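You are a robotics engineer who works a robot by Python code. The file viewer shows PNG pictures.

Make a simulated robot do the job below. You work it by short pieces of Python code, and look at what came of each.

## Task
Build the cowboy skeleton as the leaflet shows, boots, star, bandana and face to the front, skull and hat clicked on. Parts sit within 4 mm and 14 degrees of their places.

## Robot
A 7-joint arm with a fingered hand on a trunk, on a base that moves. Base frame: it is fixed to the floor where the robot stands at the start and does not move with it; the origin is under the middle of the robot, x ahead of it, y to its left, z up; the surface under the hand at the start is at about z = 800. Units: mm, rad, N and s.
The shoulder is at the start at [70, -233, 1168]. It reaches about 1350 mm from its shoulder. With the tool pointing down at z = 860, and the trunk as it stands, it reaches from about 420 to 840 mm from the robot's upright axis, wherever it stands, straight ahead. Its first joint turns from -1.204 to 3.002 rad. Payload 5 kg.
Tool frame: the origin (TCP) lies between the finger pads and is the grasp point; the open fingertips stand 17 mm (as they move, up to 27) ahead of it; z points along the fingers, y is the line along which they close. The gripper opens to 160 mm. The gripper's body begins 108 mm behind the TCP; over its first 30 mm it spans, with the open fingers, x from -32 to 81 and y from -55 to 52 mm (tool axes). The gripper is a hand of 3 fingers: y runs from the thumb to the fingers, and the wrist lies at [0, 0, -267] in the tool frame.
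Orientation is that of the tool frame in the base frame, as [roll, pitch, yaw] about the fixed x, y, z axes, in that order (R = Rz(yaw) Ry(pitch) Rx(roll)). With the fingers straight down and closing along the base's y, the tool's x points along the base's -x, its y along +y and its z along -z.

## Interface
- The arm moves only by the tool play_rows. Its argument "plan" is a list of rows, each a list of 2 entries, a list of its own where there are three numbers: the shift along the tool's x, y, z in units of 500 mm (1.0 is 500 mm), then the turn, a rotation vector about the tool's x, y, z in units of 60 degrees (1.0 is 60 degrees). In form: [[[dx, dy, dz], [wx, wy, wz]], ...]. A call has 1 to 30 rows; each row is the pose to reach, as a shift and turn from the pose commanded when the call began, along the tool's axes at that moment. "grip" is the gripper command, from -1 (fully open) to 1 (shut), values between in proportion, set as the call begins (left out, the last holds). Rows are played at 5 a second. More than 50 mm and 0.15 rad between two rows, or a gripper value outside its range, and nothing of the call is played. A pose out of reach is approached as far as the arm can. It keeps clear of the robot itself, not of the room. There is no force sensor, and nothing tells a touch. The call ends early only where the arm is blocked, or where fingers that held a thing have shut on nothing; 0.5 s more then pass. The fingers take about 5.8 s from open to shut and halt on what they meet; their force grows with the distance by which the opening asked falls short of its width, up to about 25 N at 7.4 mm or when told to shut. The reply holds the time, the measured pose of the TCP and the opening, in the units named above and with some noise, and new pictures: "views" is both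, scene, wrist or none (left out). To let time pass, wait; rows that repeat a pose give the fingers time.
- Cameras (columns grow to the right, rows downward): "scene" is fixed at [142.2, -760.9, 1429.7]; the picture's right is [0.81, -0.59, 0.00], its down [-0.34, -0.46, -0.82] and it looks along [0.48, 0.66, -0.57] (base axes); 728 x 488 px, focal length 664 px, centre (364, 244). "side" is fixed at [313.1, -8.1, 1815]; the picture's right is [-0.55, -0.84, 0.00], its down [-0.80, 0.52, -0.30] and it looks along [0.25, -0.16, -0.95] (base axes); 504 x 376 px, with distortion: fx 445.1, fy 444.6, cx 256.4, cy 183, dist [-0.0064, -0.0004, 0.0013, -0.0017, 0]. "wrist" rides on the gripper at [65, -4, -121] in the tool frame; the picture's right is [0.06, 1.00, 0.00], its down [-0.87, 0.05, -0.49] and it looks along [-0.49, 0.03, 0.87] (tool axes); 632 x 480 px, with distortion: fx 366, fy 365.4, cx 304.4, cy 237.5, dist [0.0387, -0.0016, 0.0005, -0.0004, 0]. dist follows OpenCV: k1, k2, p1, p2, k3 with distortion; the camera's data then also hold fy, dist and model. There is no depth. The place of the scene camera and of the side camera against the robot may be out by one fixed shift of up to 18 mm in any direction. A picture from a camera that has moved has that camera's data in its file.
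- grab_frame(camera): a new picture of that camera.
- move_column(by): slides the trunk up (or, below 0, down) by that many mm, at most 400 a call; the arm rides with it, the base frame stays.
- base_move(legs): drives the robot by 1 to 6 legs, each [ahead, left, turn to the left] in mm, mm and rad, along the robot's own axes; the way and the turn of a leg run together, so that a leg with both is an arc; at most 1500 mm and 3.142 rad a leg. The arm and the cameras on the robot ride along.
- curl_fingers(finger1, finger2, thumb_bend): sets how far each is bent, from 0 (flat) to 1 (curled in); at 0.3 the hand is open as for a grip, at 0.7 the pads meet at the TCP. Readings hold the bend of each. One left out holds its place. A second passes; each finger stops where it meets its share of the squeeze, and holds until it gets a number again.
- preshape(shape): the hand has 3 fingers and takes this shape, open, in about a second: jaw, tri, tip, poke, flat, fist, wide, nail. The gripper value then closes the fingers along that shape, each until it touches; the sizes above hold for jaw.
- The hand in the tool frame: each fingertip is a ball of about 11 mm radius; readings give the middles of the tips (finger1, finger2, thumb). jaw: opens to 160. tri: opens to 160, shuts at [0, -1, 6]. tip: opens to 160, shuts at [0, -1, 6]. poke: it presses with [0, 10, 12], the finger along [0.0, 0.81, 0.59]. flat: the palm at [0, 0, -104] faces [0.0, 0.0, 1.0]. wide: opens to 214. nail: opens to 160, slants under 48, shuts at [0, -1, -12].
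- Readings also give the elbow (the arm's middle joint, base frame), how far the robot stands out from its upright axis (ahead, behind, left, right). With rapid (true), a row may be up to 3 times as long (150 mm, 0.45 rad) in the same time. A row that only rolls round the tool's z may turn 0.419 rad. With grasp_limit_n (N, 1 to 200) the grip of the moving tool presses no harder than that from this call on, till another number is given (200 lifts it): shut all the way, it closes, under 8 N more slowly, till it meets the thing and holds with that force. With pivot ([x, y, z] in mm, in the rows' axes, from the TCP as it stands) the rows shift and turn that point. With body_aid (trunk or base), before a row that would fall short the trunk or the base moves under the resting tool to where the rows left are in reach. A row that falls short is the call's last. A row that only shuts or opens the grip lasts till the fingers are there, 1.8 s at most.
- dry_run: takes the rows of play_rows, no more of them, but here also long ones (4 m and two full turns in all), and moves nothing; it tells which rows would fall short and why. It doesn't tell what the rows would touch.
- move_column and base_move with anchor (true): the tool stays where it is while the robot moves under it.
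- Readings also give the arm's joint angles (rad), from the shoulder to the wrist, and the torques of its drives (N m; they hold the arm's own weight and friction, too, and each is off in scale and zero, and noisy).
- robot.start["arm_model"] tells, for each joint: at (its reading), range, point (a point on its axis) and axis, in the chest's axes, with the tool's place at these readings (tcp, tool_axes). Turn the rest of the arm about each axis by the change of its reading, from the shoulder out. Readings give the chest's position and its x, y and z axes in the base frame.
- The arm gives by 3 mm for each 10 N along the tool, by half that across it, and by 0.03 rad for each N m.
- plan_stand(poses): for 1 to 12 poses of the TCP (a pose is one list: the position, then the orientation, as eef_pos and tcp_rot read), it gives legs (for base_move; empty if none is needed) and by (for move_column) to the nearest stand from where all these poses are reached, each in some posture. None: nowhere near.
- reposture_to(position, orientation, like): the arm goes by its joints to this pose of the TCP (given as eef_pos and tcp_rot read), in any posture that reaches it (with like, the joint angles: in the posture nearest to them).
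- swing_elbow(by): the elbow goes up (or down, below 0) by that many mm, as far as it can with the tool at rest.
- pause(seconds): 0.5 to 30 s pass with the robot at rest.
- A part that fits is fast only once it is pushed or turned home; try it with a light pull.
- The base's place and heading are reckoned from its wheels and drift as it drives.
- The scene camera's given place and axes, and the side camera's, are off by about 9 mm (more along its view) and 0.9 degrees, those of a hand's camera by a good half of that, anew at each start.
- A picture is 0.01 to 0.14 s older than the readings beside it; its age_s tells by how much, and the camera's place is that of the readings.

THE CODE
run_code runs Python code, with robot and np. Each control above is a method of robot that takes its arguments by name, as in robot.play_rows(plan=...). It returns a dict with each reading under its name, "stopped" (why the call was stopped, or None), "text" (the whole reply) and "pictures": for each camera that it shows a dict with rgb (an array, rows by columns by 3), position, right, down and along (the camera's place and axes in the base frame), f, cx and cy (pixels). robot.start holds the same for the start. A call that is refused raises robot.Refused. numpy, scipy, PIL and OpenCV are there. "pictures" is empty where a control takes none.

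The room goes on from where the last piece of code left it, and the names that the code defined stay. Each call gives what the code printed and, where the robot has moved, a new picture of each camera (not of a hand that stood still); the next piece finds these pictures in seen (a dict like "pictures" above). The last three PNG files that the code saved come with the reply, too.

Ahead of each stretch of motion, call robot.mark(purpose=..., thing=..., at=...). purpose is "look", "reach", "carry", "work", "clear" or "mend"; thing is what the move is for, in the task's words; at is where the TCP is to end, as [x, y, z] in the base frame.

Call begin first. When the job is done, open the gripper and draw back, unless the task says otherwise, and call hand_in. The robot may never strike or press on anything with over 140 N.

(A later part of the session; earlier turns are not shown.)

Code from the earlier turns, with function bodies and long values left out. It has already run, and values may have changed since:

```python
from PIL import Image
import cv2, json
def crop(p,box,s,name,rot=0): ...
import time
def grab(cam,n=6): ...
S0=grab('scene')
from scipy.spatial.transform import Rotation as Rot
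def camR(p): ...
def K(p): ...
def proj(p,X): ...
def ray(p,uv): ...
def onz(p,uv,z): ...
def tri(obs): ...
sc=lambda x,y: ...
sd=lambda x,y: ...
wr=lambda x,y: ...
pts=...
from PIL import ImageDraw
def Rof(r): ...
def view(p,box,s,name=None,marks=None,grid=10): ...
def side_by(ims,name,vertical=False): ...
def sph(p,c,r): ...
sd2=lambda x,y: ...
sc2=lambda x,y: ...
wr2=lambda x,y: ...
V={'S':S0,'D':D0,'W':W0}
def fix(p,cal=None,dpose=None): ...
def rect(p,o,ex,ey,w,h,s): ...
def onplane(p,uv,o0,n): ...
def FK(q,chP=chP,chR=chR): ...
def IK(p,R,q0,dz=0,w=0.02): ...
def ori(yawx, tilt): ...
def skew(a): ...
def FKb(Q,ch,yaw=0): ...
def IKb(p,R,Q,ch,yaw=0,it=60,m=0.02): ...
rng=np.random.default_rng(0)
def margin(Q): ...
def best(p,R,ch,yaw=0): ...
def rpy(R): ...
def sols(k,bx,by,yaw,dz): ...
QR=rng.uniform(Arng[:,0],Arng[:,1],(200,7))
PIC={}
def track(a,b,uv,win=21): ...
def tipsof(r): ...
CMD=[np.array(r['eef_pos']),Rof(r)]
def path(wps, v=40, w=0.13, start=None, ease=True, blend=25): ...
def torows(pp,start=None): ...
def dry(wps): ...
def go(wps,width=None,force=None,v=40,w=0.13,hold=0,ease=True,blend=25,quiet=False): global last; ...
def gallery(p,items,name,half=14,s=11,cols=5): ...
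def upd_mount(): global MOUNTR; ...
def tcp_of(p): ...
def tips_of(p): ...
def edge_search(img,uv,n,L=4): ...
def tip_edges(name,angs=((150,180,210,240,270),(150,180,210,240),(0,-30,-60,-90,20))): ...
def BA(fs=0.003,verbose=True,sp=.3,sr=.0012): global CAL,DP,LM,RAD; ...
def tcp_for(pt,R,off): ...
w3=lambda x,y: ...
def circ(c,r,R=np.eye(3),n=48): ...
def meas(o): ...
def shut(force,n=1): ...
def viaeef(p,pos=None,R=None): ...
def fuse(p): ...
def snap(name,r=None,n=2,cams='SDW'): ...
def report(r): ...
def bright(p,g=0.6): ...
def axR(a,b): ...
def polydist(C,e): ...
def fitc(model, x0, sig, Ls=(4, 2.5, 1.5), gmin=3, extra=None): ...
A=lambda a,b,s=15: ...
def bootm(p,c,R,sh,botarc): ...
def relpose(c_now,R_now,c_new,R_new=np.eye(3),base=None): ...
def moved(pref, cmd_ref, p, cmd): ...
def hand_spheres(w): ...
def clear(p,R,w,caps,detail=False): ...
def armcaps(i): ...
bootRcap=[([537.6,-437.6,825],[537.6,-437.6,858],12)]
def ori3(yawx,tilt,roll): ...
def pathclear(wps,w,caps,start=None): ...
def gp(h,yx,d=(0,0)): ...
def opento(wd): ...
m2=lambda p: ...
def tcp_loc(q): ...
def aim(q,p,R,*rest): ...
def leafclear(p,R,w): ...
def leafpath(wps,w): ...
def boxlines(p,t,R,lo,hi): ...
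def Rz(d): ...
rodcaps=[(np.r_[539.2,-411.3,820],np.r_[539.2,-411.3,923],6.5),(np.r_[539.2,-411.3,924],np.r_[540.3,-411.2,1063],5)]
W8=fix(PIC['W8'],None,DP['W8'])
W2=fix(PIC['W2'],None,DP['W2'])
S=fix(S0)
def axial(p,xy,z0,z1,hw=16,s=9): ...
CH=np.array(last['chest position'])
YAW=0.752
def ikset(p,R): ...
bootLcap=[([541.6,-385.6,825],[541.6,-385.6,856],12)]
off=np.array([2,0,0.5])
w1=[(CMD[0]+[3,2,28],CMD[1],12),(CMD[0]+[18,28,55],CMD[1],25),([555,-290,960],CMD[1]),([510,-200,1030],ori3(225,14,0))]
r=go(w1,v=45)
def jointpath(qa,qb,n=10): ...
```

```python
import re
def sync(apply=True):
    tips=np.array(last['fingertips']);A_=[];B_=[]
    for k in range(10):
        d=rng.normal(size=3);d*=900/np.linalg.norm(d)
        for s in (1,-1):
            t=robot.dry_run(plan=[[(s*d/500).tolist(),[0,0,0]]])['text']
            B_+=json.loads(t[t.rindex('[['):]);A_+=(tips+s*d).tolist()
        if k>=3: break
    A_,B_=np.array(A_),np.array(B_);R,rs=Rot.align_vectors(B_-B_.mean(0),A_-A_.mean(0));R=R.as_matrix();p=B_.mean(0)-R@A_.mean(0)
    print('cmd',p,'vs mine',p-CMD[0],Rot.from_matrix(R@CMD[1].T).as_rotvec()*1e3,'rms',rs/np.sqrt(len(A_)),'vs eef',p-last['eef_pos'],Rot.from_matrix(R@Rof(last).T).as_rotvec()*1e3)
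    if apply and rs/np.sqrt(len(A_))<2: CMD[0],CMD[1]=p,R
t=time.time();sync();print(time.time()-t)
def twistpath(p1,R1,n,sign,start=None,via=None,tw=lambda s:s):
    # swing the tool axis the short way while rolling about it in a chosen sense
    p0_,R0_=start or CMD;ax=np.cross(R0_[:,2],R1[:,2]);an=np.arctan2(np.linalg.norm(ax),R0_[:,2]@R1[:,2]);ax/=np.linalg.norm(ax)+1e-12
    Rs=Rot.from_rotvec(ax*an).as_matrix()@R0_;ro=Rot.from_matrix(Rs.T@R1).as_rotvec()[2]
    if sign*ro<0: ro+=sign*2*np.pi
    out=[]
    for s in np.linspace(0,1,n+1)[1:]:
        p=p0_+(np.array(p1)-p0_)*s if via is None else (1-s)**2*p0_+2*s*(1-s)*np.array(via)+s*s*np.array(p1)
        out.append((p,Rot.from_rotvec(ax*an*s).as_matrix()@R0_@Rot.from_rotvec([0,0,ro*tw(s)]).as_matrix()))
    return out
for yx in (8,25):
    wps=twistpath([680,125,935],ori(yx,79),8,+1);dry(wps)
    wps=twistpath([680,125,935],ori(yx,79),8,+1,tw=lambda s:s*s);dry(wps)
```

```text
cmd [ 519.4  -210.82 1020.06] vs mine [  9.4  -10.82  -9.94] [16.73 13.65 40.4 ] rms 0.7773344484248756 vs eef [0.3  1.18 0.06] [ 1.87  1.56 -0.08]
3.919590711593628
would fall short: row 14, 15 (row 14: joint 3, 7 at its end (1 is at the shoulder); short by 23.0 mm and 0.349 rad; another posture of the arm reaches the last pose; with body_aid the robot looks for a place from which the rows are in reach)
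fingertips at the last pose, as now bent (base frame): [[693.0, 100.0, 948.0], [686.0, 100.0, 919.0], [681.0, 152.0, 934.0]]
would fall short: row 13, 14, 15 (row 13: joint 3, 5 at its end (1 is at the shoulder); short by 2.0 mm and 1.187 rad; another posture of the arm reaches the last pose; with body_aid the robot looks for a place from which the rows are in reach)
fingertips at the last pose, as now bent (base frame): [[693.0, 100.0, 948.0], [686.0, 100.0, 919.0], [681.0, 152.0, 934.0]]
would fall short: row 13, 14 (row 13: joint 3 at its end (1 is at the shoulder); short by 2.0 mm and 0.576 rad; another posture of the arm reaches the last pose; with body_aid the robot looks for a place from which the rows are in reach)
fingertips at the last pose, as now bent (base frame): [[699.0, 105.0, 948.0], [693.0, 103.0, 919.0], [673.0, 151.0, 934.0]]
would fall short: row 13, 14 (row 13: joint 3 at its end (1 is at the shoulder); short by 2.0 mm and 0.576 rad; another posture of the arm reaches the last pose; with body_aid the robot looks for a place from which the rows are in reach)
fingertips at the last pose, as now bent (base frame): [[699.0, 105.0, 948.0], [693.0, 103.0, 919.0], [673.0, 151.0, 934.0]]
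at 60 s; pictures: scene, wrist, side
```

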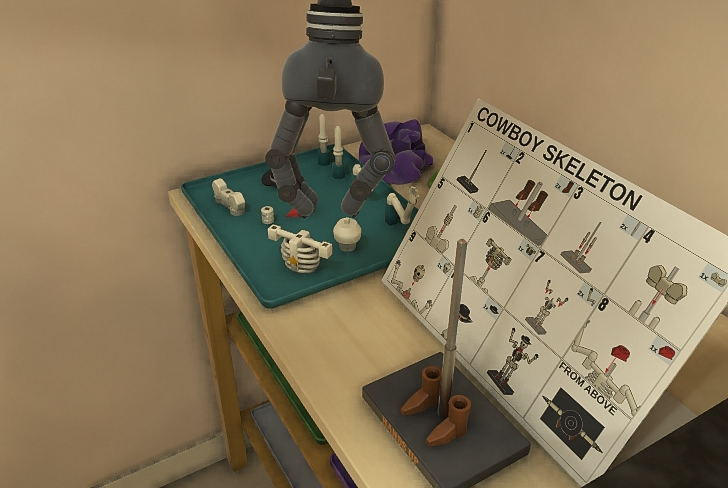

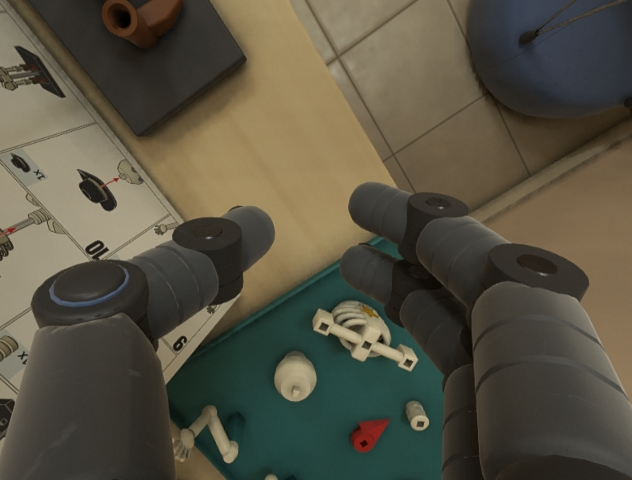

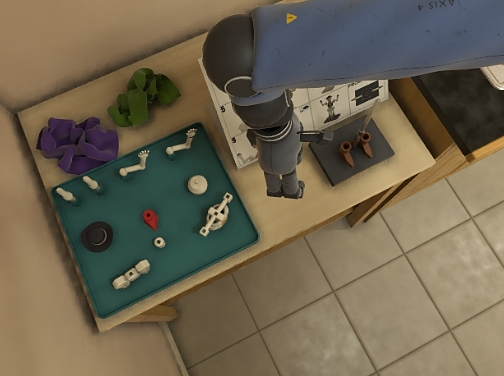

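```python
wps=twistpath([680,125,935],ori(12,79),10,+1,via=[600,20,1000])
for k in (5,6,7):
    p,R=wps[k];Q,e,P=IKb(np.array(p,float),R,QR,CH,YAW,it=60);ok=(e<2e-3)&(Q[:,1]<1.57)&(P[:,3,1]<170);Q,E=Q[ok],P[ok,3]
    idx=np.argsort(Q[:,2]);print(k,p,R[:,2],R[:,0])
    for i in idx[np.linspace(0,len(idx)-1,12).astype(int)]: print('  ',Q[i],E[i].round(),margin(Q)[i].round(2))
    dry(wps[:k+1])
print([round((p+hand_spheres(30)[:,:3]@R.T)[:,2].min()-17) for p,R in wps],leafpath(wps,30),pathclear(wps,30,rodcaps))
```

```text
5 [615.9   20.87 979.81] [ 0.68  0.07 -0.73] [-0.13  0.99 -0.02]
   [ 1.86  1.19 -2.54  2.03 -0.66 -0.91  2.78] [ 431. -349. 1536.] 0.02
   [ 1.6   1.29 -2.19  2.03 -0.73 -0.95  2.68] [ 412. -389. 1485.] 0.32
   [ 1.21  1.34 -1.72  2.03 -0.79 -0.98  2.59] [ 393. -418. 1437.] 0.41
   [ 0.47  1.3  -0.85  2.02 -0.88 -1.04  2.44] [ 354. -448. 1355.] 0.49
   [ 0.04  1.08 -0.22  2.02 -0.98 -1.13  2.2 ] [ 286. -456. 1232.] 0.49
   [-0.05  0.86  0.04  2.01 -1.01 -1.22  1.95] [ 222. -428. 1135.] 0.45
   [ 0.01  0.15  0.32  2.04  0.57 -1.37 -0.25] [  16. -170.  946.] 0.48
   [-0.06  0.26  0.33  2.05  0.05 -1.38  0.33] [  29. -240.  959.] 0.46
   [ 0.07  0.08  0.35  2.03  0.78 -1.34 -0.55] [  12. -118.  944.] 0.48
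   [-0.08  0.36  0.35  2.04 -0.39 -1.38  0.81] [  57. -284.  977.] 0.47
   [ 0.13  0.    0.4   2.02  0.91 -1.31 -0.77] [  8. -66. 947.] 0.41
   [ 0.32 -0.21  0.63  2.01  1.01 -1.21 -1.21] [  0.  81. 983.] 0.19
every row is in reach
fingertips at the last pose, as now bent (base frame): [[637.0, 39.0, 992.0], [640.0, 9.0, 993.0], [599.0, 18.0, 958.0]]
6 [631.95  50.68 969.96] [ 0.78  0.11 -0.62] [0.1  0.95 0.29]
   [ 1.71  1.17 -2.48  2.   -0.39 -1.09  2.98] [ 438. -333. 1506.] 0.02
   [ 1.56  1.24 -2.28  2.   -0.39 -1.11  2.87] [ 425. -363. 1475.] 0.13
   [ 1.05  1.31 -1.67  2.   -0.36 -1.13  2.64] [ 391. -413. 1409.] 0.36
   [ 0.65  1.31 -1.21  2.01 -0.33 -1.15  2.49] [ 366. -435. 1366.] 0.51
   [ 0.09  1.17 -0.53  2.01 -0.24 -1.18  2.14] [ 303. -464. 1268.] 0.51
   [-0.07  1.02 -0.28  2.01 -0.14 -1.19  1.86] [ 249. -463. 1195.] 0.5
   [-0.15  0.78 -0.08  2.01  0.03 -1.19  1.42] [ 168. -429. 1097.] 0.5
   [-0.11  0.39  0.15  2.01  0.26 -1.17  0.76] [  52. -303.  982.] 0.51
   [-0.09  0.31  0.19  2.01  0.3  -1.16  0.63] [  31. -268.  966.] 0.51
   [-0.02  0.12  0.32  2.    0.36 -1.13  0.33] [ -13. -169.  942.] 0.51
   [ 0.17 -0.21  0.61  2.    0.39 -1.07 -0.17] [-59.  29. 959.] 0.19
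   [ 0.35 -0.38  0.84  2.    0.37 -1.03 -0.44] [ -59.  145. 1007.] 0.02
every row is in reach
fingertips at the last pose, as now bent (base frame): [[655.0, 58.0, 989.0], [650.0, 29.0, 980.0], [619.0, 58.0, 947.0]]
7 [647.98  77.97 959.2 ] [ 0.86  0.14 -0.49] [0.22 0.76 0.62]
   [ 1.59  1.11 -2.51  1.95  0.14 -1.22  2.98] [ 448. -305. 1476.] 0.02
   [ 1.45  1.17 -2.34  1.95  0.22 -1.21  2.82] [ 435. -334. 1447.] 0.18
   [ 1.15  1.23 -1.97  1.94  0.33 -1.2   2.58] [ 411. -373. 1398.] 0.43
   [ 0.77  1.24 -1.53  1.94  0.41 -1.17  2.35] [ 381. -403. 1346.] 0.57
   [ 0.1   1.06 -0.69  1.94  0.52 -1.1   1.87] [ 287. -437. 1212.] 0.58
   [-0.04  0.9  -0.42  1.94  0.53 -1.06  1.64] [ 225. -429. 1139.] 0.58
   [-0.1   0.76 -0.26  1.94  0.52 -1.02  1.46] [ 172. -407. 1084.] 0.58
   [-0.1   0.32  0.11  1.94  0.41 -0.92  1.  ] [  29. -272.  967.] 0.57
   [-0.06  0.15  0.25  1.94  0.34 -0.89  0.82] [ -19. -192.  943.] 0.55
   [ 0.05 -0.11  0.49  1.95  0.22 -0.85  0.55] [-70. -53. 941.] 0.29
   [ 0.19 -0.3   0.71  1.95  0.12 -0.84  0.34] [-87.  64. 969.] 0.1
   [ 0.27 -0.38  0.84  1.95  0.06 -0.83  0.24] [-86. 119. 993.] 0.02
every row is in reach
fingertips at the last pose, as now bent (base frame): [[669.0, 73.0, 981.0], [661.0, 51.0, 962.0], [640.0, 95.0, 940.0]]
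[989, 983, 978, 969, 955, 942, 931, 924, 920, 902] 167.41211898601128 (151.6, 1, array([  0.  , -58.38, -52.81,  17.  ]), array([ 520.17, -208.68, 1019.85]))
at 60 s; pictures: scene, wrist, side
```

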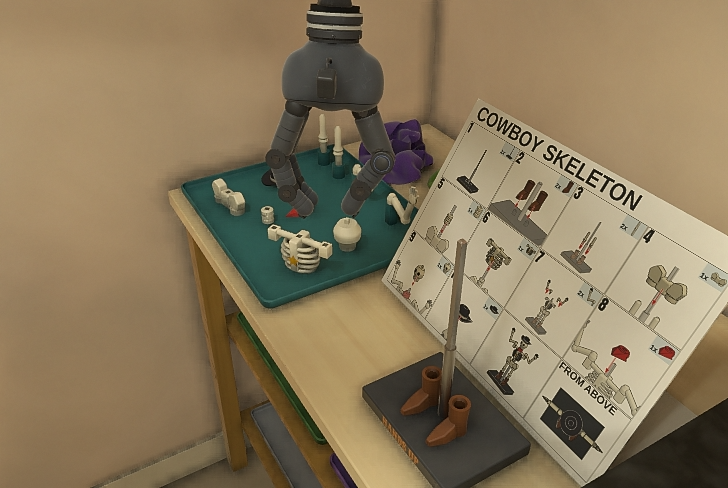

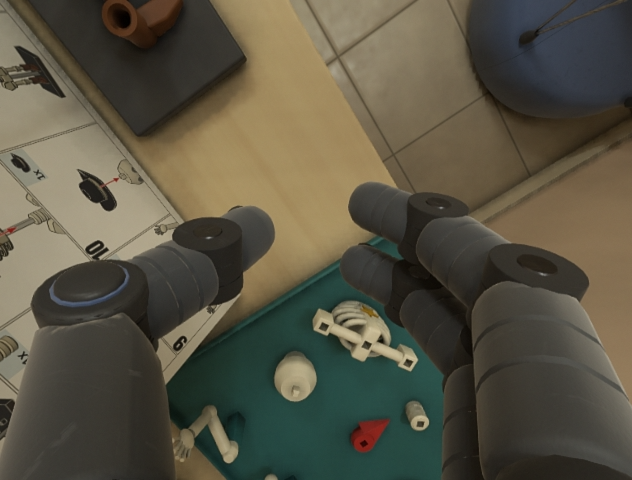

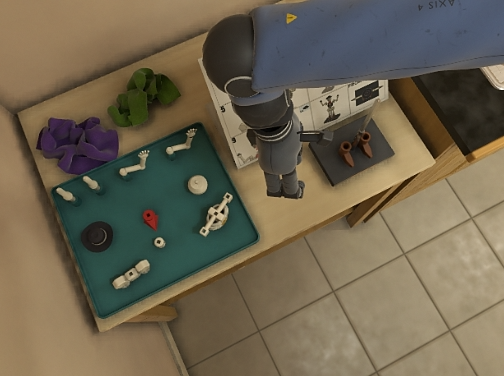

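```python
robot.mark(purpose='reach',thing='leg bone',at=[767,143,885])
r=go(wps[:8],w=0.14,width=40)
if np.linalg.norm(np.array(r['eef_pos'])-CMD[0])<6:
    r=robot.swing_elbow(by=float(950-r['elbow'][2]));last=r;report(r)
    sync()
```

```text
t 65.6 pos [647.4, 76.5, 959.4] err [-0.58 -1.47  0.2 ] mrad [-2. 10. -2.] w 40.0 stopped None
   q [1.208, 1.239, -2.028, 1.96, 0.307, -1.208, 2.604] elbow [409.1, -369.0, 1408.8] tq [29.33, 13.8, 13.9, 6.9, 2.28, -0.59, -0.31] trunk 50.0
Traceback (most recent call last):
  File "code52", line 5, in <module>
    r=robot.swing_elbow(by=float(950-r['elbow'][2]));last=r;report(r)
Refused: -458.79999999999995 is not a number from -400 to 400
at 66 s; pictures: scene, wrist, side
```

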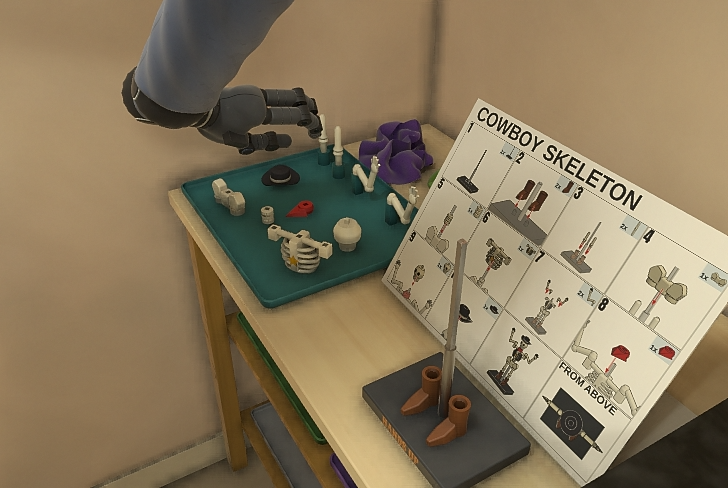

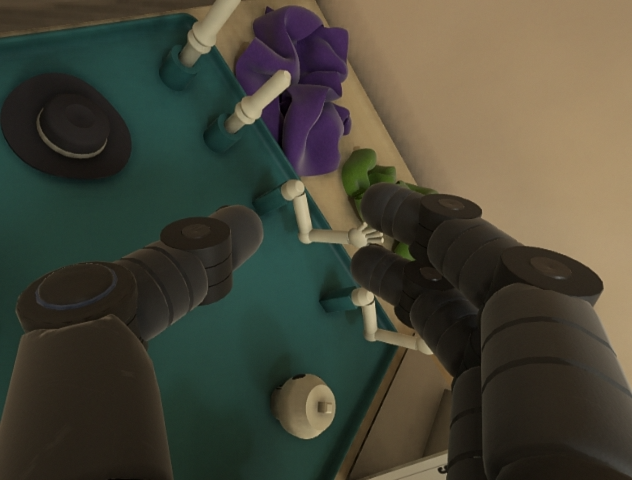

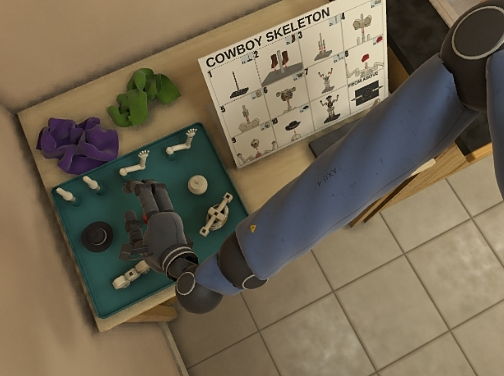

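```python
o=snap('14',last)
r=robot.swing_elbow(by=-400);last=r;report(r)
sync()
Rl=ori(8,79)
pre=[([700,134,905],Rl),([767,143,885],Rl),([767,143,935],Rl)]
dry(pre+[([620,-100,1000],ori(-40,79)),([545,-300,975],ori(277,79)),([541,-380,965],ori(277,79)),([541,-380,920],ori(277,79))])
dry(pre+[([600,0,1000],ori(10,79)),([420,-350,990],ori(30,79)),([480,-500,975],ori(66,79)),([536,-442,965],ori(66,79)),([536,-442,920],ori(66,79))])
```

```text
tips [[15.2, 30.8, 7.9], [-15.3, 30.4, 6.0], [-0.3, -31.6, 5.3]] cam tcp err [-1.54 -1.25 -1.22] [-1.11  8.   -2.39]
t 71.7 pos [648.2, 78.2, 959.5] err [0.22 0.23 0.3 ] mrad [0. 2. 3.] w 40.0 stopped None
   q [-0.124, 0.522, -0.04, 1.946, 0.468, -0.963, 1.196] elbow [83.7, -341.9, 1009.8] tq [17.01, 24.76, 9.34, 17.9, 1.44, 1.11, -0.51] trunk 50.0
cmd [647.26  77.55 959.19] vs mine [-0.72 -0.42 -0.01] [-0.09  0.02  0.02] rms 0.6980635692419639 vs eef [-0.94 -0.65 -0.31] [-0.4  -1.58 -3.48]
every row is in reach
fingertips at the last pose, as now bent (base frame): [[512.0, -394.0, 933.0], [512.0, -387.0, 904.0], [574.0, -381.0, 919.0]]
every row is in reach
fingertips at the last pose, as now bent (base frame): [[569.0, -446.0, 933.0], [565.0, -452.0, 904.0], [509.0, -425.0, 919.0]]
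at 72 s; pictures: scene, wrist, side
```

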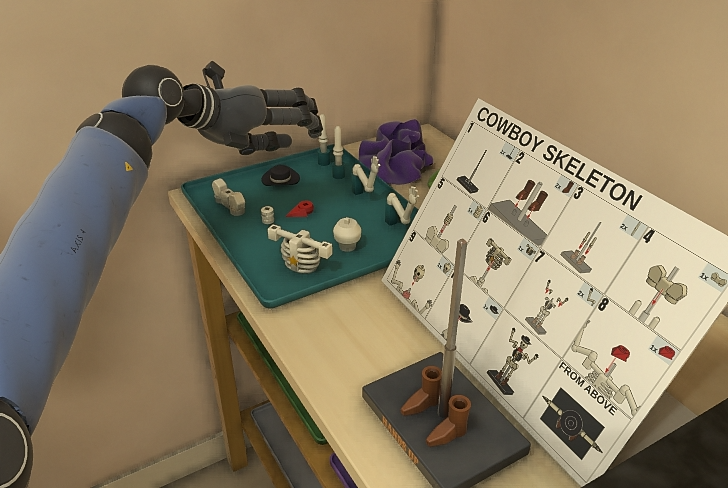

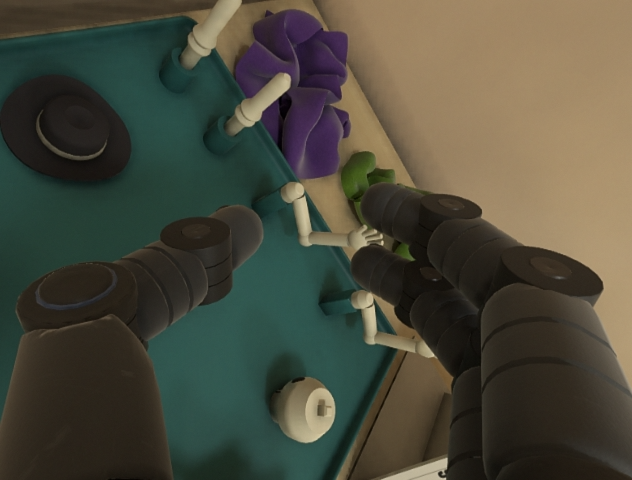

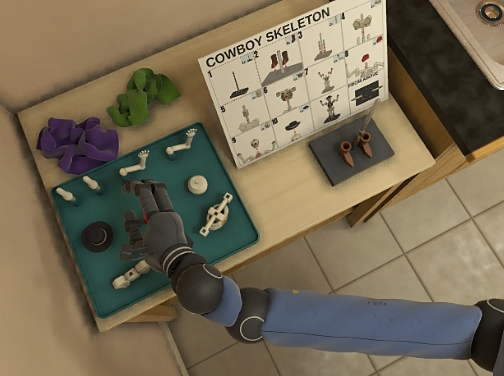

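```python
o=snap('15',last)
Rl=ori(8,80);hd=lambda d:np.array([np.cos(np.radians(d)),np.sin(np.radians(d)),0])
pg=tcp_for(np.r_[LM['leg2'][:2],884.5],Rl,[0,0,5])
wps=[(pg-hd(8)*75+[0,0,22],Rl),(pg-hd(8)*32,Rl,20)]
print([round((p+hand_spheres(36)[:,:3]@R.T)[:,2].min()-17) for p,R in path(wps)])
r=go(wps,width=34)
o=snap('16',r)
W16=fix(o['W']);S16=fix(o['S'])
def cyl_sides(p,a,b,rr):
    a,b=np.array(a,float),np.array(b,float);u=(b-a)/np.linalg.norm(b-a);v=p['position']-a;v=v-u*(v@u);L=np.linalg.norm(v);v/=L;e=np.cross(u,v)
    return [np.array([a,b])+rr*(v*rr/L+s*e*np.sqrt(1-rr*rr/L/L)) for s in(1,-1)]
def legdraw(p,c,R):
    u=R[:,2]
    return [proj(p,circ(c-u*h,rr,R)) for h,rr in((0,3),(5,6),(44,9.2),(53,9.2))]+[proj(p,l) for l in cyl_sides(p,c-u*5,c-u*93,6)]
side_by([view(W16,(230,110,400,360),4.5,None,legdraw(W16,LM['leg2'],np.eye(3))),view(S16,(290,100,360,190),10,None,legdraw(S16,LM['leg2'],np.eye(3))+[sph(S16,t,RAD[i//2]) for i,t in enumerate(tips_of(o['W']))])],'a.png')
```

```text
tips [[15.2, 30.8, 7.9], [-15.3, 30.4, 6.0], [-0.3, -31.6, 5.3]] cam tcp err [-1.08 -0.74 -2.  ] [-0.86  0.13  2.84]
[920, 916, 912, 907, 903, 898, 888, 878, 869, 861, 856, 853]
t 74.4 pos [737.8, 137.4, 883.9] err [ 2.22 -1.08 -1.47] mrad [-4. -1.  0.] w 32.4 stopped None
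   q [0.044, 0.239, 0.051, 1.522, 0.504, -0.298, 1.77] elbow [44.5, -178.7, 957.2] tq [25.06, 16.77, 3.58, 19.38, 1.11, 1.23, -0.49] trunk 50.0
tips [[14.5, 26.5, 7.0], [-15.2, 27.1, 6.5], [0.1, -28.7, 4.6]] cam tcp err [-1.28 -0.93 -3.43] [-4.69  1.49  0.42]
at 74 s; pictures: scene, wrist, side, a.png
```

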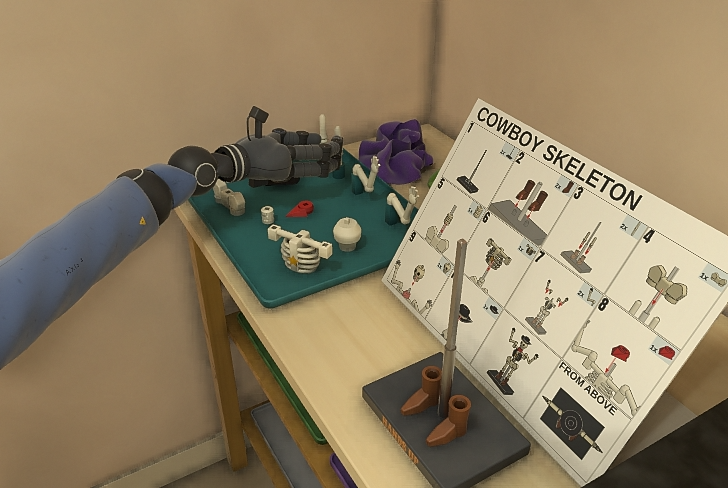

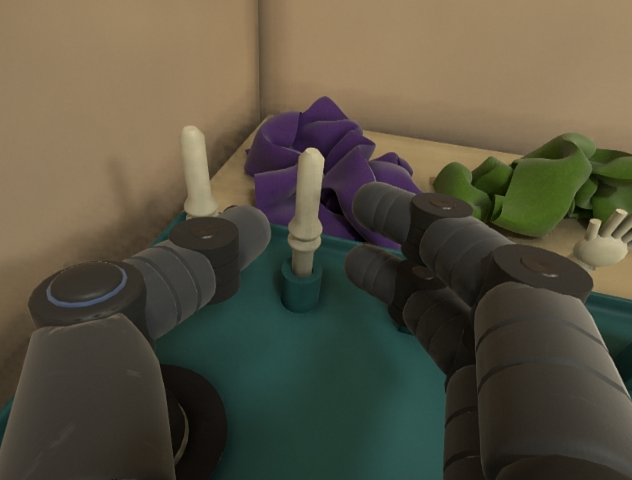

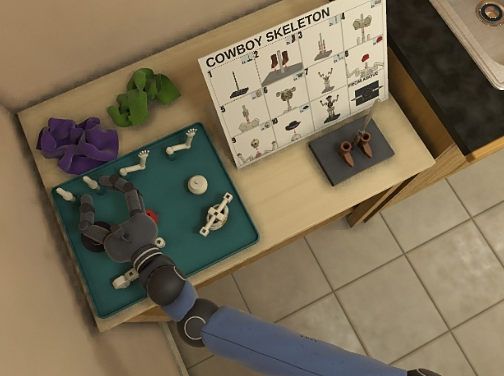

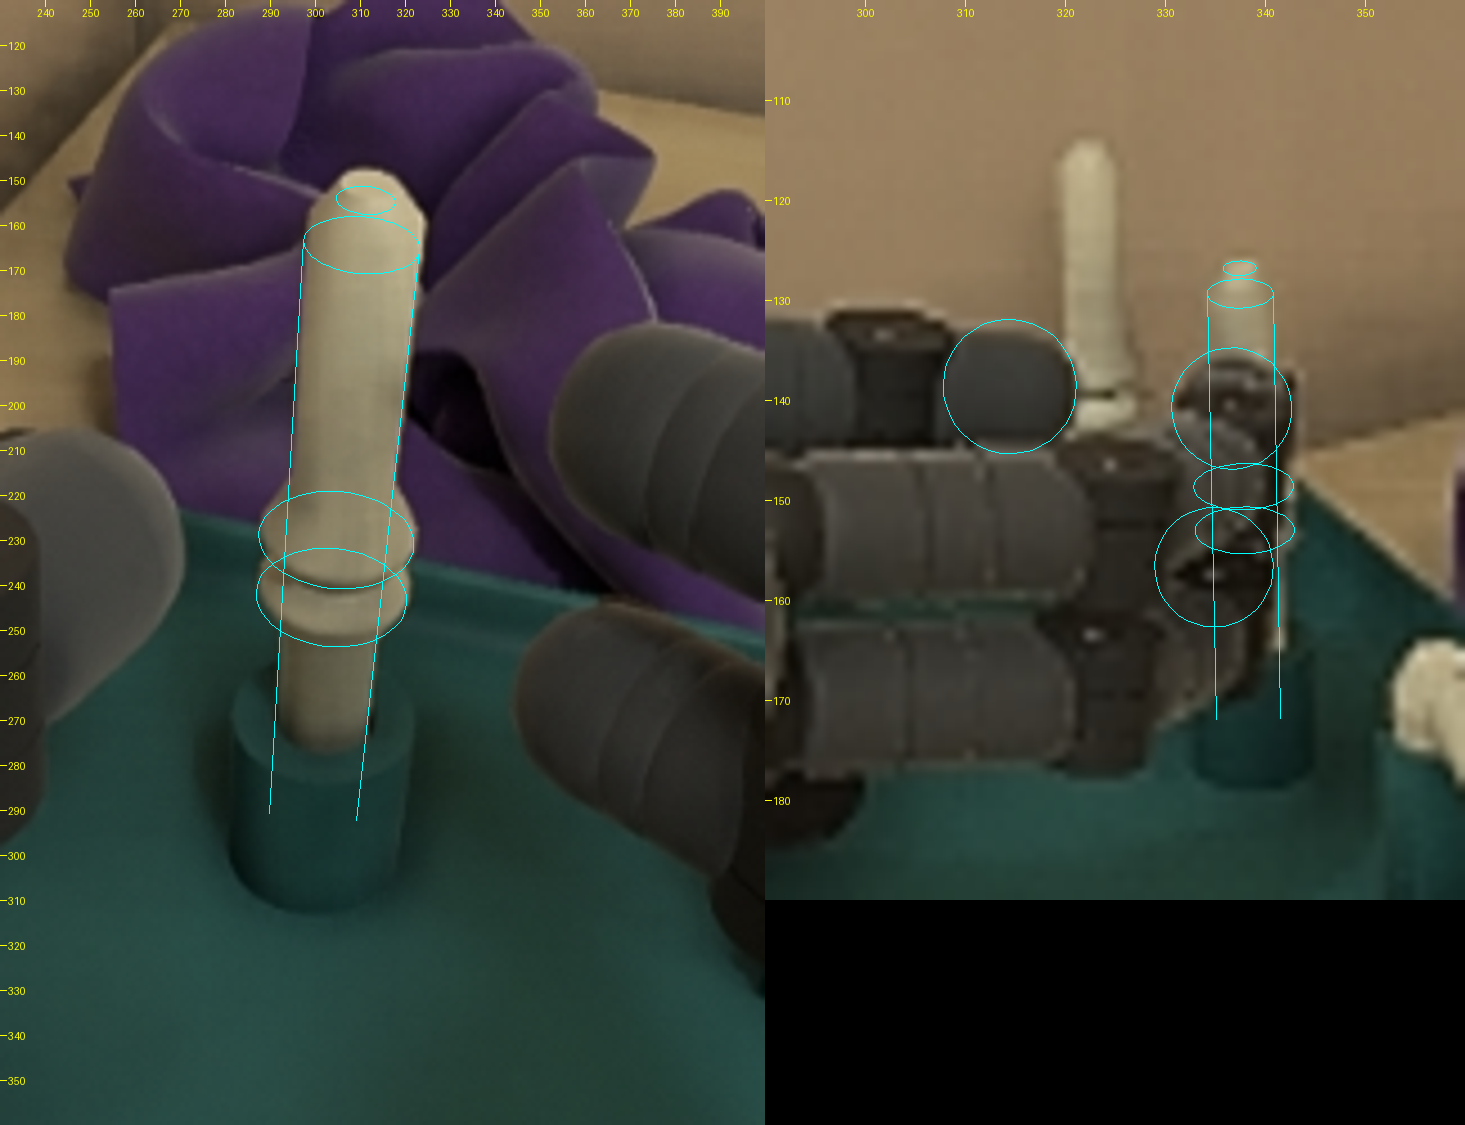

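```python
W15=fix(PIC['W15'])
gallery(PIC['W16'],{'leg2':(311.7,150.6),'leg1':(190.3,128.6)},'a.png',half=14,s=11)
gallery(PIC['W15'],{k:proj(W15,LM[k]) for k in('leg2','skull')},'b.png',half=14,s=11)
side_by([Image.open('a.png'),Image.open('b.png')],'c.png')
import os;os.remove('a.png');os.remove('b.png')
```

```text
at 74 s; pictures: c.png
```

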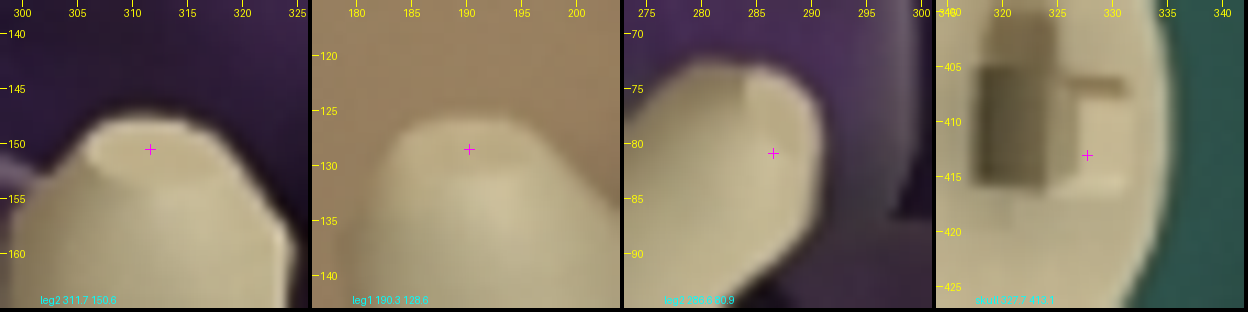

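```python
V['W15']=PIC['W15'];V['W16']=PIC['W16']
pts['leg2']['W16']=(312.2,150.7);pts['leg1']['W16']=(190.3,128.6);pts['leg2']['W15']=(287.4,77.6);pts['skull']['W15']=(329.2,411.2)
BA(sp=0.8,sr=0.002,verbose=False);print({k:LM[k] for k in('leg1','leg2','bootR','collar','rodtop','skull')})
W16=fix(PIC['W16'],None,DP['W16'])
pg=tcp_for(np.r_[LM['leg2'][:2],LM['leg2'][2]-20.5],Rl,[0,0,5])
r=go([aim(W16,pg,Rl)],v=10,width=26)
r=shut(9)
o=snap('17',r)
W17=moved(W16,W16['cmd'],o['W'],CMD);S17=fix(o['S'])
side_by([view(W17,(230,130,400,380),4.5,None,legdraw(W17,LM['leg2'],np.eye(3))),view(S17,(305,100,375,190),10,None,legdraw(S17,LM['leg2'],np.eye(3))+[sph(S17,t,RAD[i//2]) for i,t in enumerate(tips_of(o['W']))])],'a.png')
```

```text
cost 40.62409460051296 153 rad [10.65 12.02]
[[ 18.99  -0.1    1.95  -0.62   0.35  -0.24   0.08]
 [ -6.63 -12.93   9.73  -0.18  -0.42  -0.85   0.02]
 [ -2.36  -5.55 -16.11  -0.54  -0.18  -0.21  -0.07]]
sd [0.54 0.52 0.79 0.11 0.11 0.1  0.24]
W1 [ 0.17  0.72  0.21 -0.34 -0.93 -0.97]
W2 [-0.03 -0.35  0.15  0.18  1.04  1.14]
W3 [-0.35 -0.26 -0.73 -0.46  0.02  0.37]
W5 [ 0.21  0.09  0.05  0.34 -1.15  0.09]
W4 [ 0.51 -0.59 -0.3  -0.46 -0.44  0.04]
W8 [-0.16 -0.14  0.39  0.17  0.31  0.08]
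W10 [ 0.27  0.03  0.12 -0.11 -0.3   0.02]
W15 [-0.01 -0.4  -0.49  0.32  0.34 -1.11]
W16 [-0.05  0.24 -0.5  -0.07  0.5   0.18]
{'leg1': array([778.32, 203.41, 905.26]), 'leg2': array([772.22, 143.87, 905.54]), 'bootR': array([ 537.51, -437.18,  864.55]), 'collar': array([ 539.59, -411.13,  926.55]), 'rodtop': array([ 540.51, -411.18, 1066.31]), 'skull': array([653.87, -55.07, 858.15])}
t 76.0 pos [768.1, 144.0, 888.8] err [ 1.12  0.07 -0.12] mrad [-2. -2.  0.] w 24.0 stopped None
   q [0.094, 0.248, 0.063, 1.464, 0.476, -0.288, 1.785] elbow [68.8, -163.6, 961.0] tq [26.62, 17.22, 3.53, 19.44, 1.1, 1.45, -0.48] trunk 50.0
t 77.5 pos [767.9, 143.7, 888.7] err [ 0.92 -0.23 -0.22] mrad [-2. -1.  1.] w 5.9 stopped None
   q [0.094, 0.248, 0.063, 1.464, 0.476, -0.288, 1.785] elbow [68.8, -163.6, 961.0] tq [27.19, 16.94, 3.98, 20.03, 1.14, 1.2, -0.48] trunk 50.0
tips [[15.1, 13.4, 5.4], [-14.7, 13.5, 7.2], [0.4, -15.6, 5.7]] cam tcp err [-0.47  1.37 -3.51] [-0.26 -0.46  0.93]
at 78 s; pictures: scene, wrist, side, a.png
```

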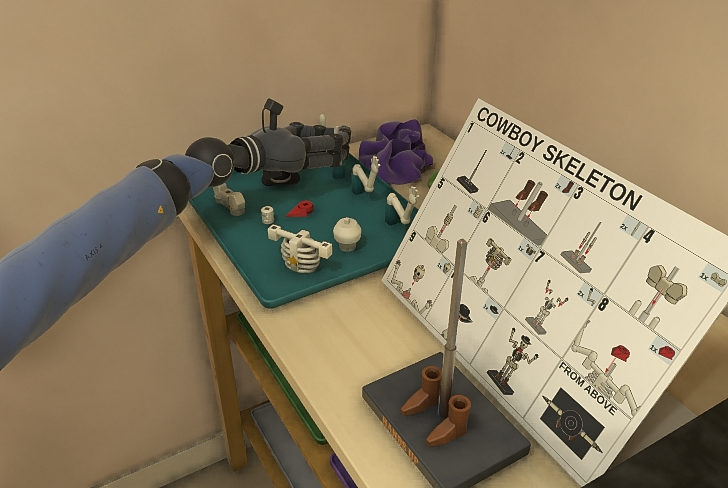

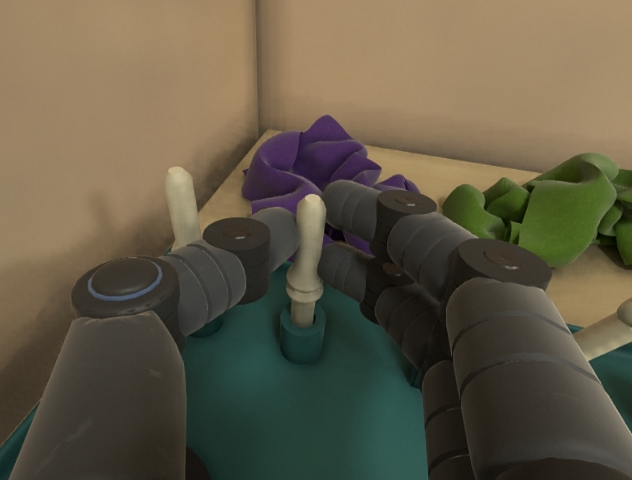

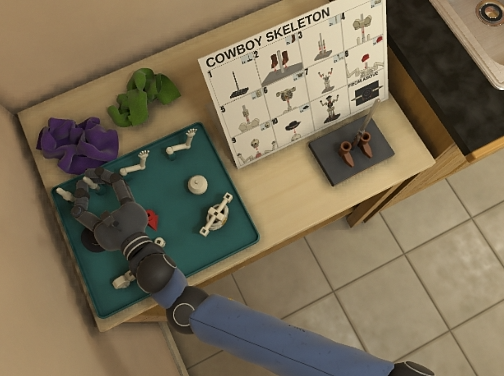

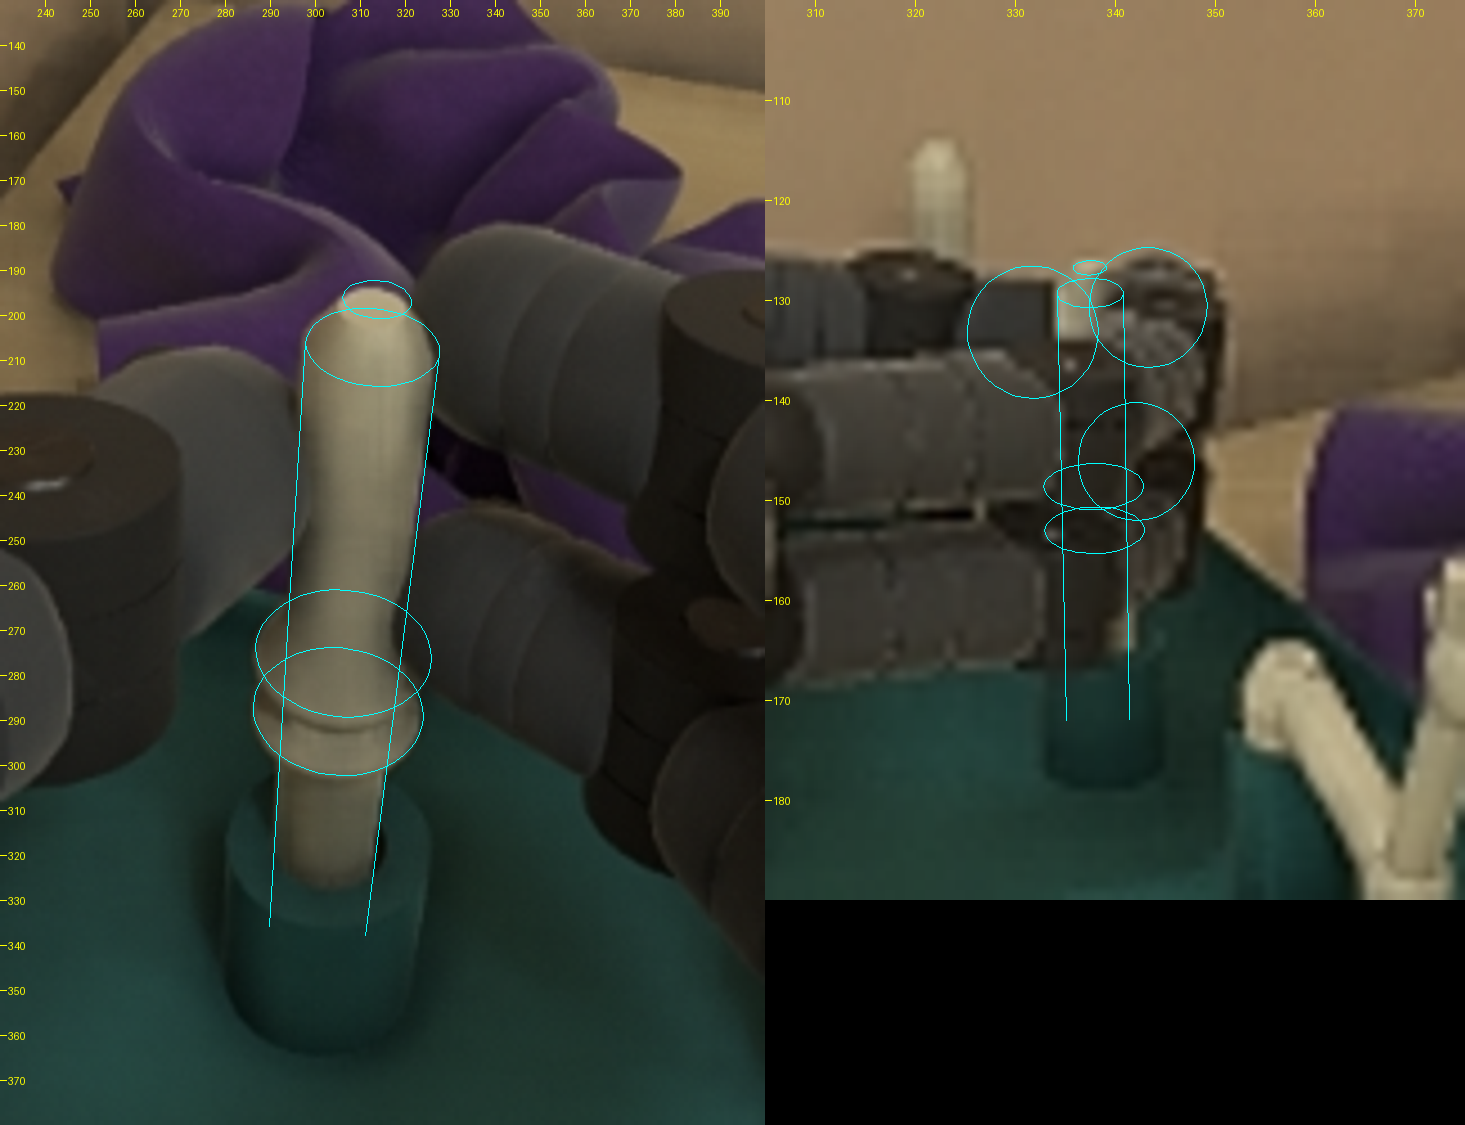

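```python
BOOTL=np.array([541.9,-385.4,864.5]);BOOTR=np.array([537.5,-437.2,864.5])
RL=ori(276,80);pL=tcp_for(np.r_[BOOTL[:2],968],RL,[0,-0.5,4.5])
wps=[(CMD[0]+[0,0,36],CMD[1],9),(CMD[0]+[-25,-10,70],CMD[1],25),([620,-100,1000],ori(-40,80)),([540,-300,980],RL),(pL+[0,4,0],RL,25)]
print(pathclear([a[:2] for a in wps]+[(pL-[0,0,50],RL)],10,rodcaps),leafpath(wps,10));dry(wps+[(pL-[0,0,50],RL)])
robot.mark(purpose='carry',thing='leg bone',at=(pL-[0,0,50]).tolist())
r=go(wps,v=44)
o=snap('18',r)
W18=fix(o['W']);S18=fix(o['S']);t,R=tcp_of(o['W']);top=t+R@[0,-0.5,4.5]+[0,0,20.5]
side_by([view(W18,(230,100,400,480),3,None,legdraw(W18,top,np.eye(3))+[proj(W18,circ(BOOTL,11.95))]),view(S18,(400,260,480,400),8,None,legdraw(S18,top,np.eye(3))+[proj(S18,circ(BOOTL,11.95))])],'a.png')
```

```text
(8.6, 1, array([15.  , 15.51,  5.54, 10.7 ]), array([ 540.94, -381.04,  918.78])) 105.30365418989565
every row is in reach
fingertips at the last pose, as now bent (base frame): [[530.0, -391.0, 932.0], [528.0, -387.0, 903.0], [557.0, -385.0, 918.0]]
t 83.2 pos [540.6, -379.6, 969.3] err [-0.34 -2.56  0.52] mrad [ 4.  3. -3.] w 5.9 stopped None
   q [0.49, -0.126, 1.072, 1.625, 1.161, 0.202, 1.215] elbow [87.3, 97.7, 1013.8] tq [31.49, 12.19, -11.22, 16.93, -0.95, 1.26, -0.49] trunk 50.0
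tips [[15.1, 13.4, 5.4], [-14.7, 13.5, 7.2], [0.4, -15.6, 5.7]] cam tcp err [ 0.29 -1.03 -1.33] [ 3.55  3.34 -2.57]
at 83 s; pictures: scene, wrist, side, a.png
```

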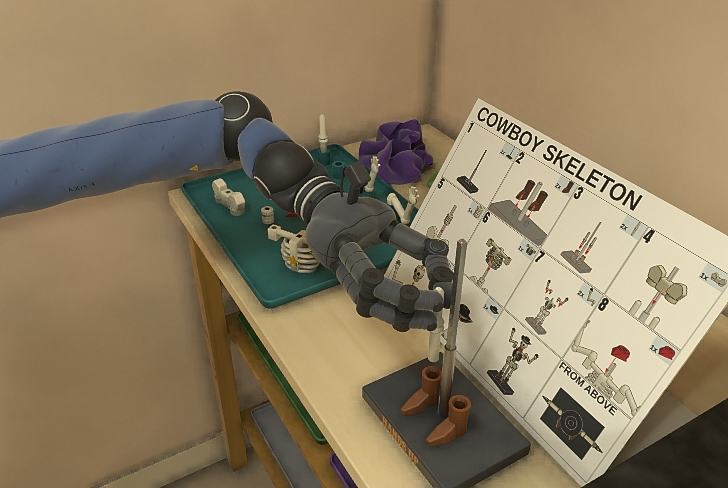

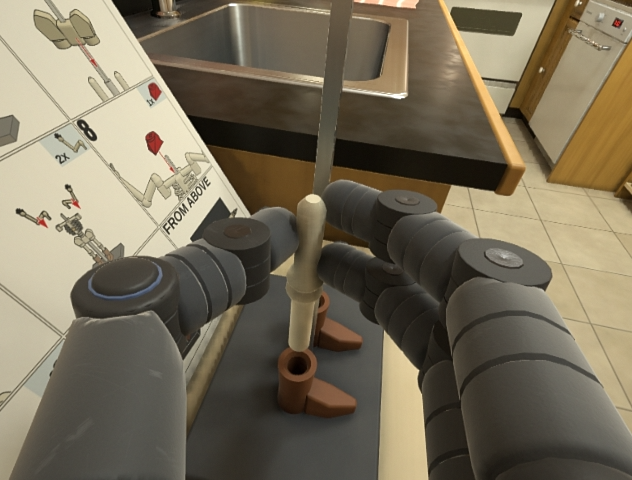

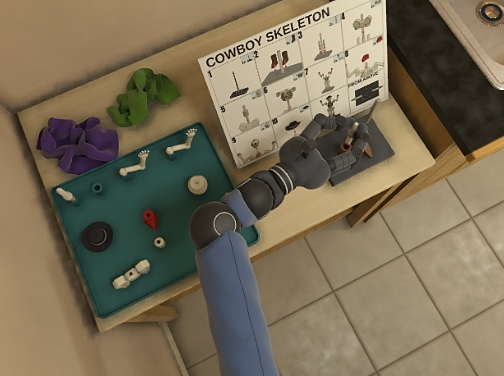

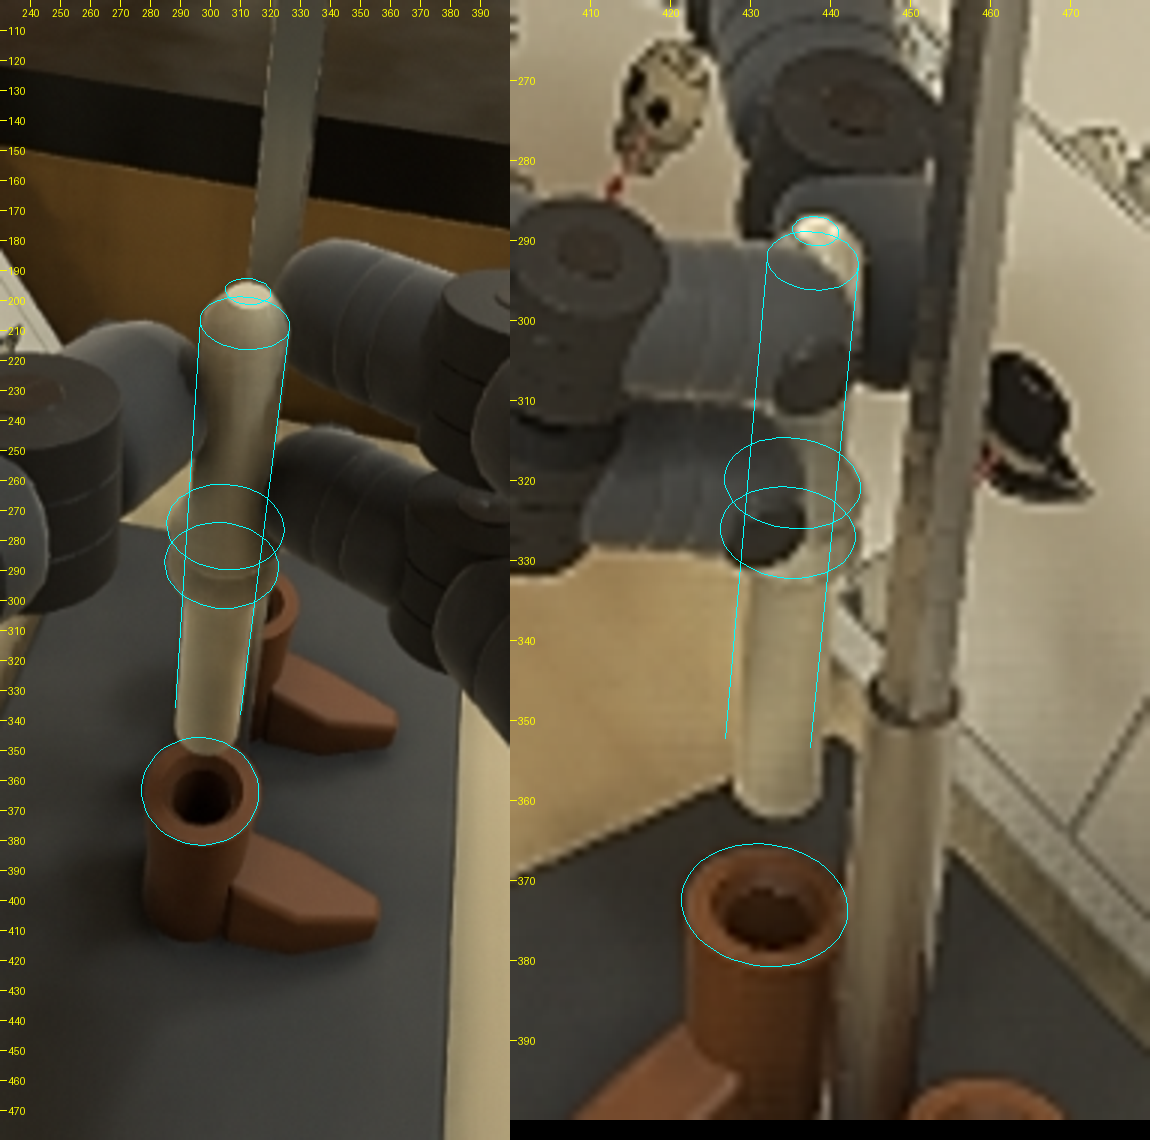

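```python
def shifted(p,d):
    q=dict(p)
    if 'b' not in p: p['b']=bright(p)['rgb']
    q['b']=p['b'];q['position']=p['position']+np.array(d);return q
def locate_boot(W,S,B,arcW=A(-60,240),arcS=A(-60,250)):
    xs,_=fitc(lambda x:[(S,circ(x,11.95),arcS),(S,circ(x,8.2),A(30,150))],B,[2,2,.01],Ls=(1.5,1.2))
    d,_=fitc(lambda x:[(shifted(W,x),circ(B,11.95),arcW),(shifted(W,x),circ(B,8.2),arcW)],np.zeros(3),[1,1,1],Ls=(3,1.5))
    return shifted(W,d)
W18=locate_boot(fix(PIC['W18']),S18,BOOTL)
def legfit(W,S,top,uvW,uvS,fs=np.linspace(.1,.9,8),arcS=A(30,150)):
    def m(x):
        R=axR(*x[3:5]);u=R[:,2];c=x[:3];o=[]
        for p in (W,S):
            o+=[(p,l,('t',fs)) for l in cyl_sides(p,c-u*68,c-u*98,x[5])]+[(p,circ(c-u*x[6],x[5],R),A(30,150) if p is W else arcS)]
        o+=[(W,circ(c-u*53,9.2,R),A(20,160,20))]
        return o
    return fitc(m,np.r_[top,0,0,5.9,101],[3,3,3,.1,.1,.3,3],Ls=(3,2,1.5),extra=lambda x:np.r_[(proj(W,x[:3])-uvW)/.2,((proj(S,x[:3])-uvS)/.2) if uvS else []])
xl,mk=legfit(W18,S18,top,(312.3,198.0),(438.2,288.7))
Rq=axR(*xl[3:5]);bot=xl[:3]-Rq[:,2]*xl[6];print(bot)
side_by([view(W18,(270,180,340,390),5,None,mk(W18)+[proj(W18,xl[:3]),proj(W18,circ(BOOTL,11.95))]),view(S18,(410,280,460,390),9,None,mk(S18)+[proj(S18,xl[:3])])],'a.png')
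for uv in [(507,165),(215,120)]:
    print('counter',[onz(W18,uv,z).round() for z in (880,900,920)])
```

```text
fit [541.931, -386.164, 864.5] 
 sd [0.153, 0.144, 0.01] n 30 rms px 0.6
fit [0.433, 0.136, -0.098] 
 sd [0.055, 0.383, 0.616] n 41 rms px 0.59
fit [542.372, -382.712, 987.603, -0.02, 0.002, 6.04, 100.572] 
 sd [0.075, 0.216, 0.174, 0.003, 0.001, 0.052, 0.258] n 58 rms px 0.51
[ 542.21 -384.76  887.05]
counter [array([ 344., -653.,  880.]), array([ 365., -612.,  900.]), array([ 385., -570.,  920.])]
counter [array([ 685., -687.,  880.]), array([ 669., -642.,  900.]), array([ 653., -597.,  920.])]
at 83 s; pictures: a.png
```

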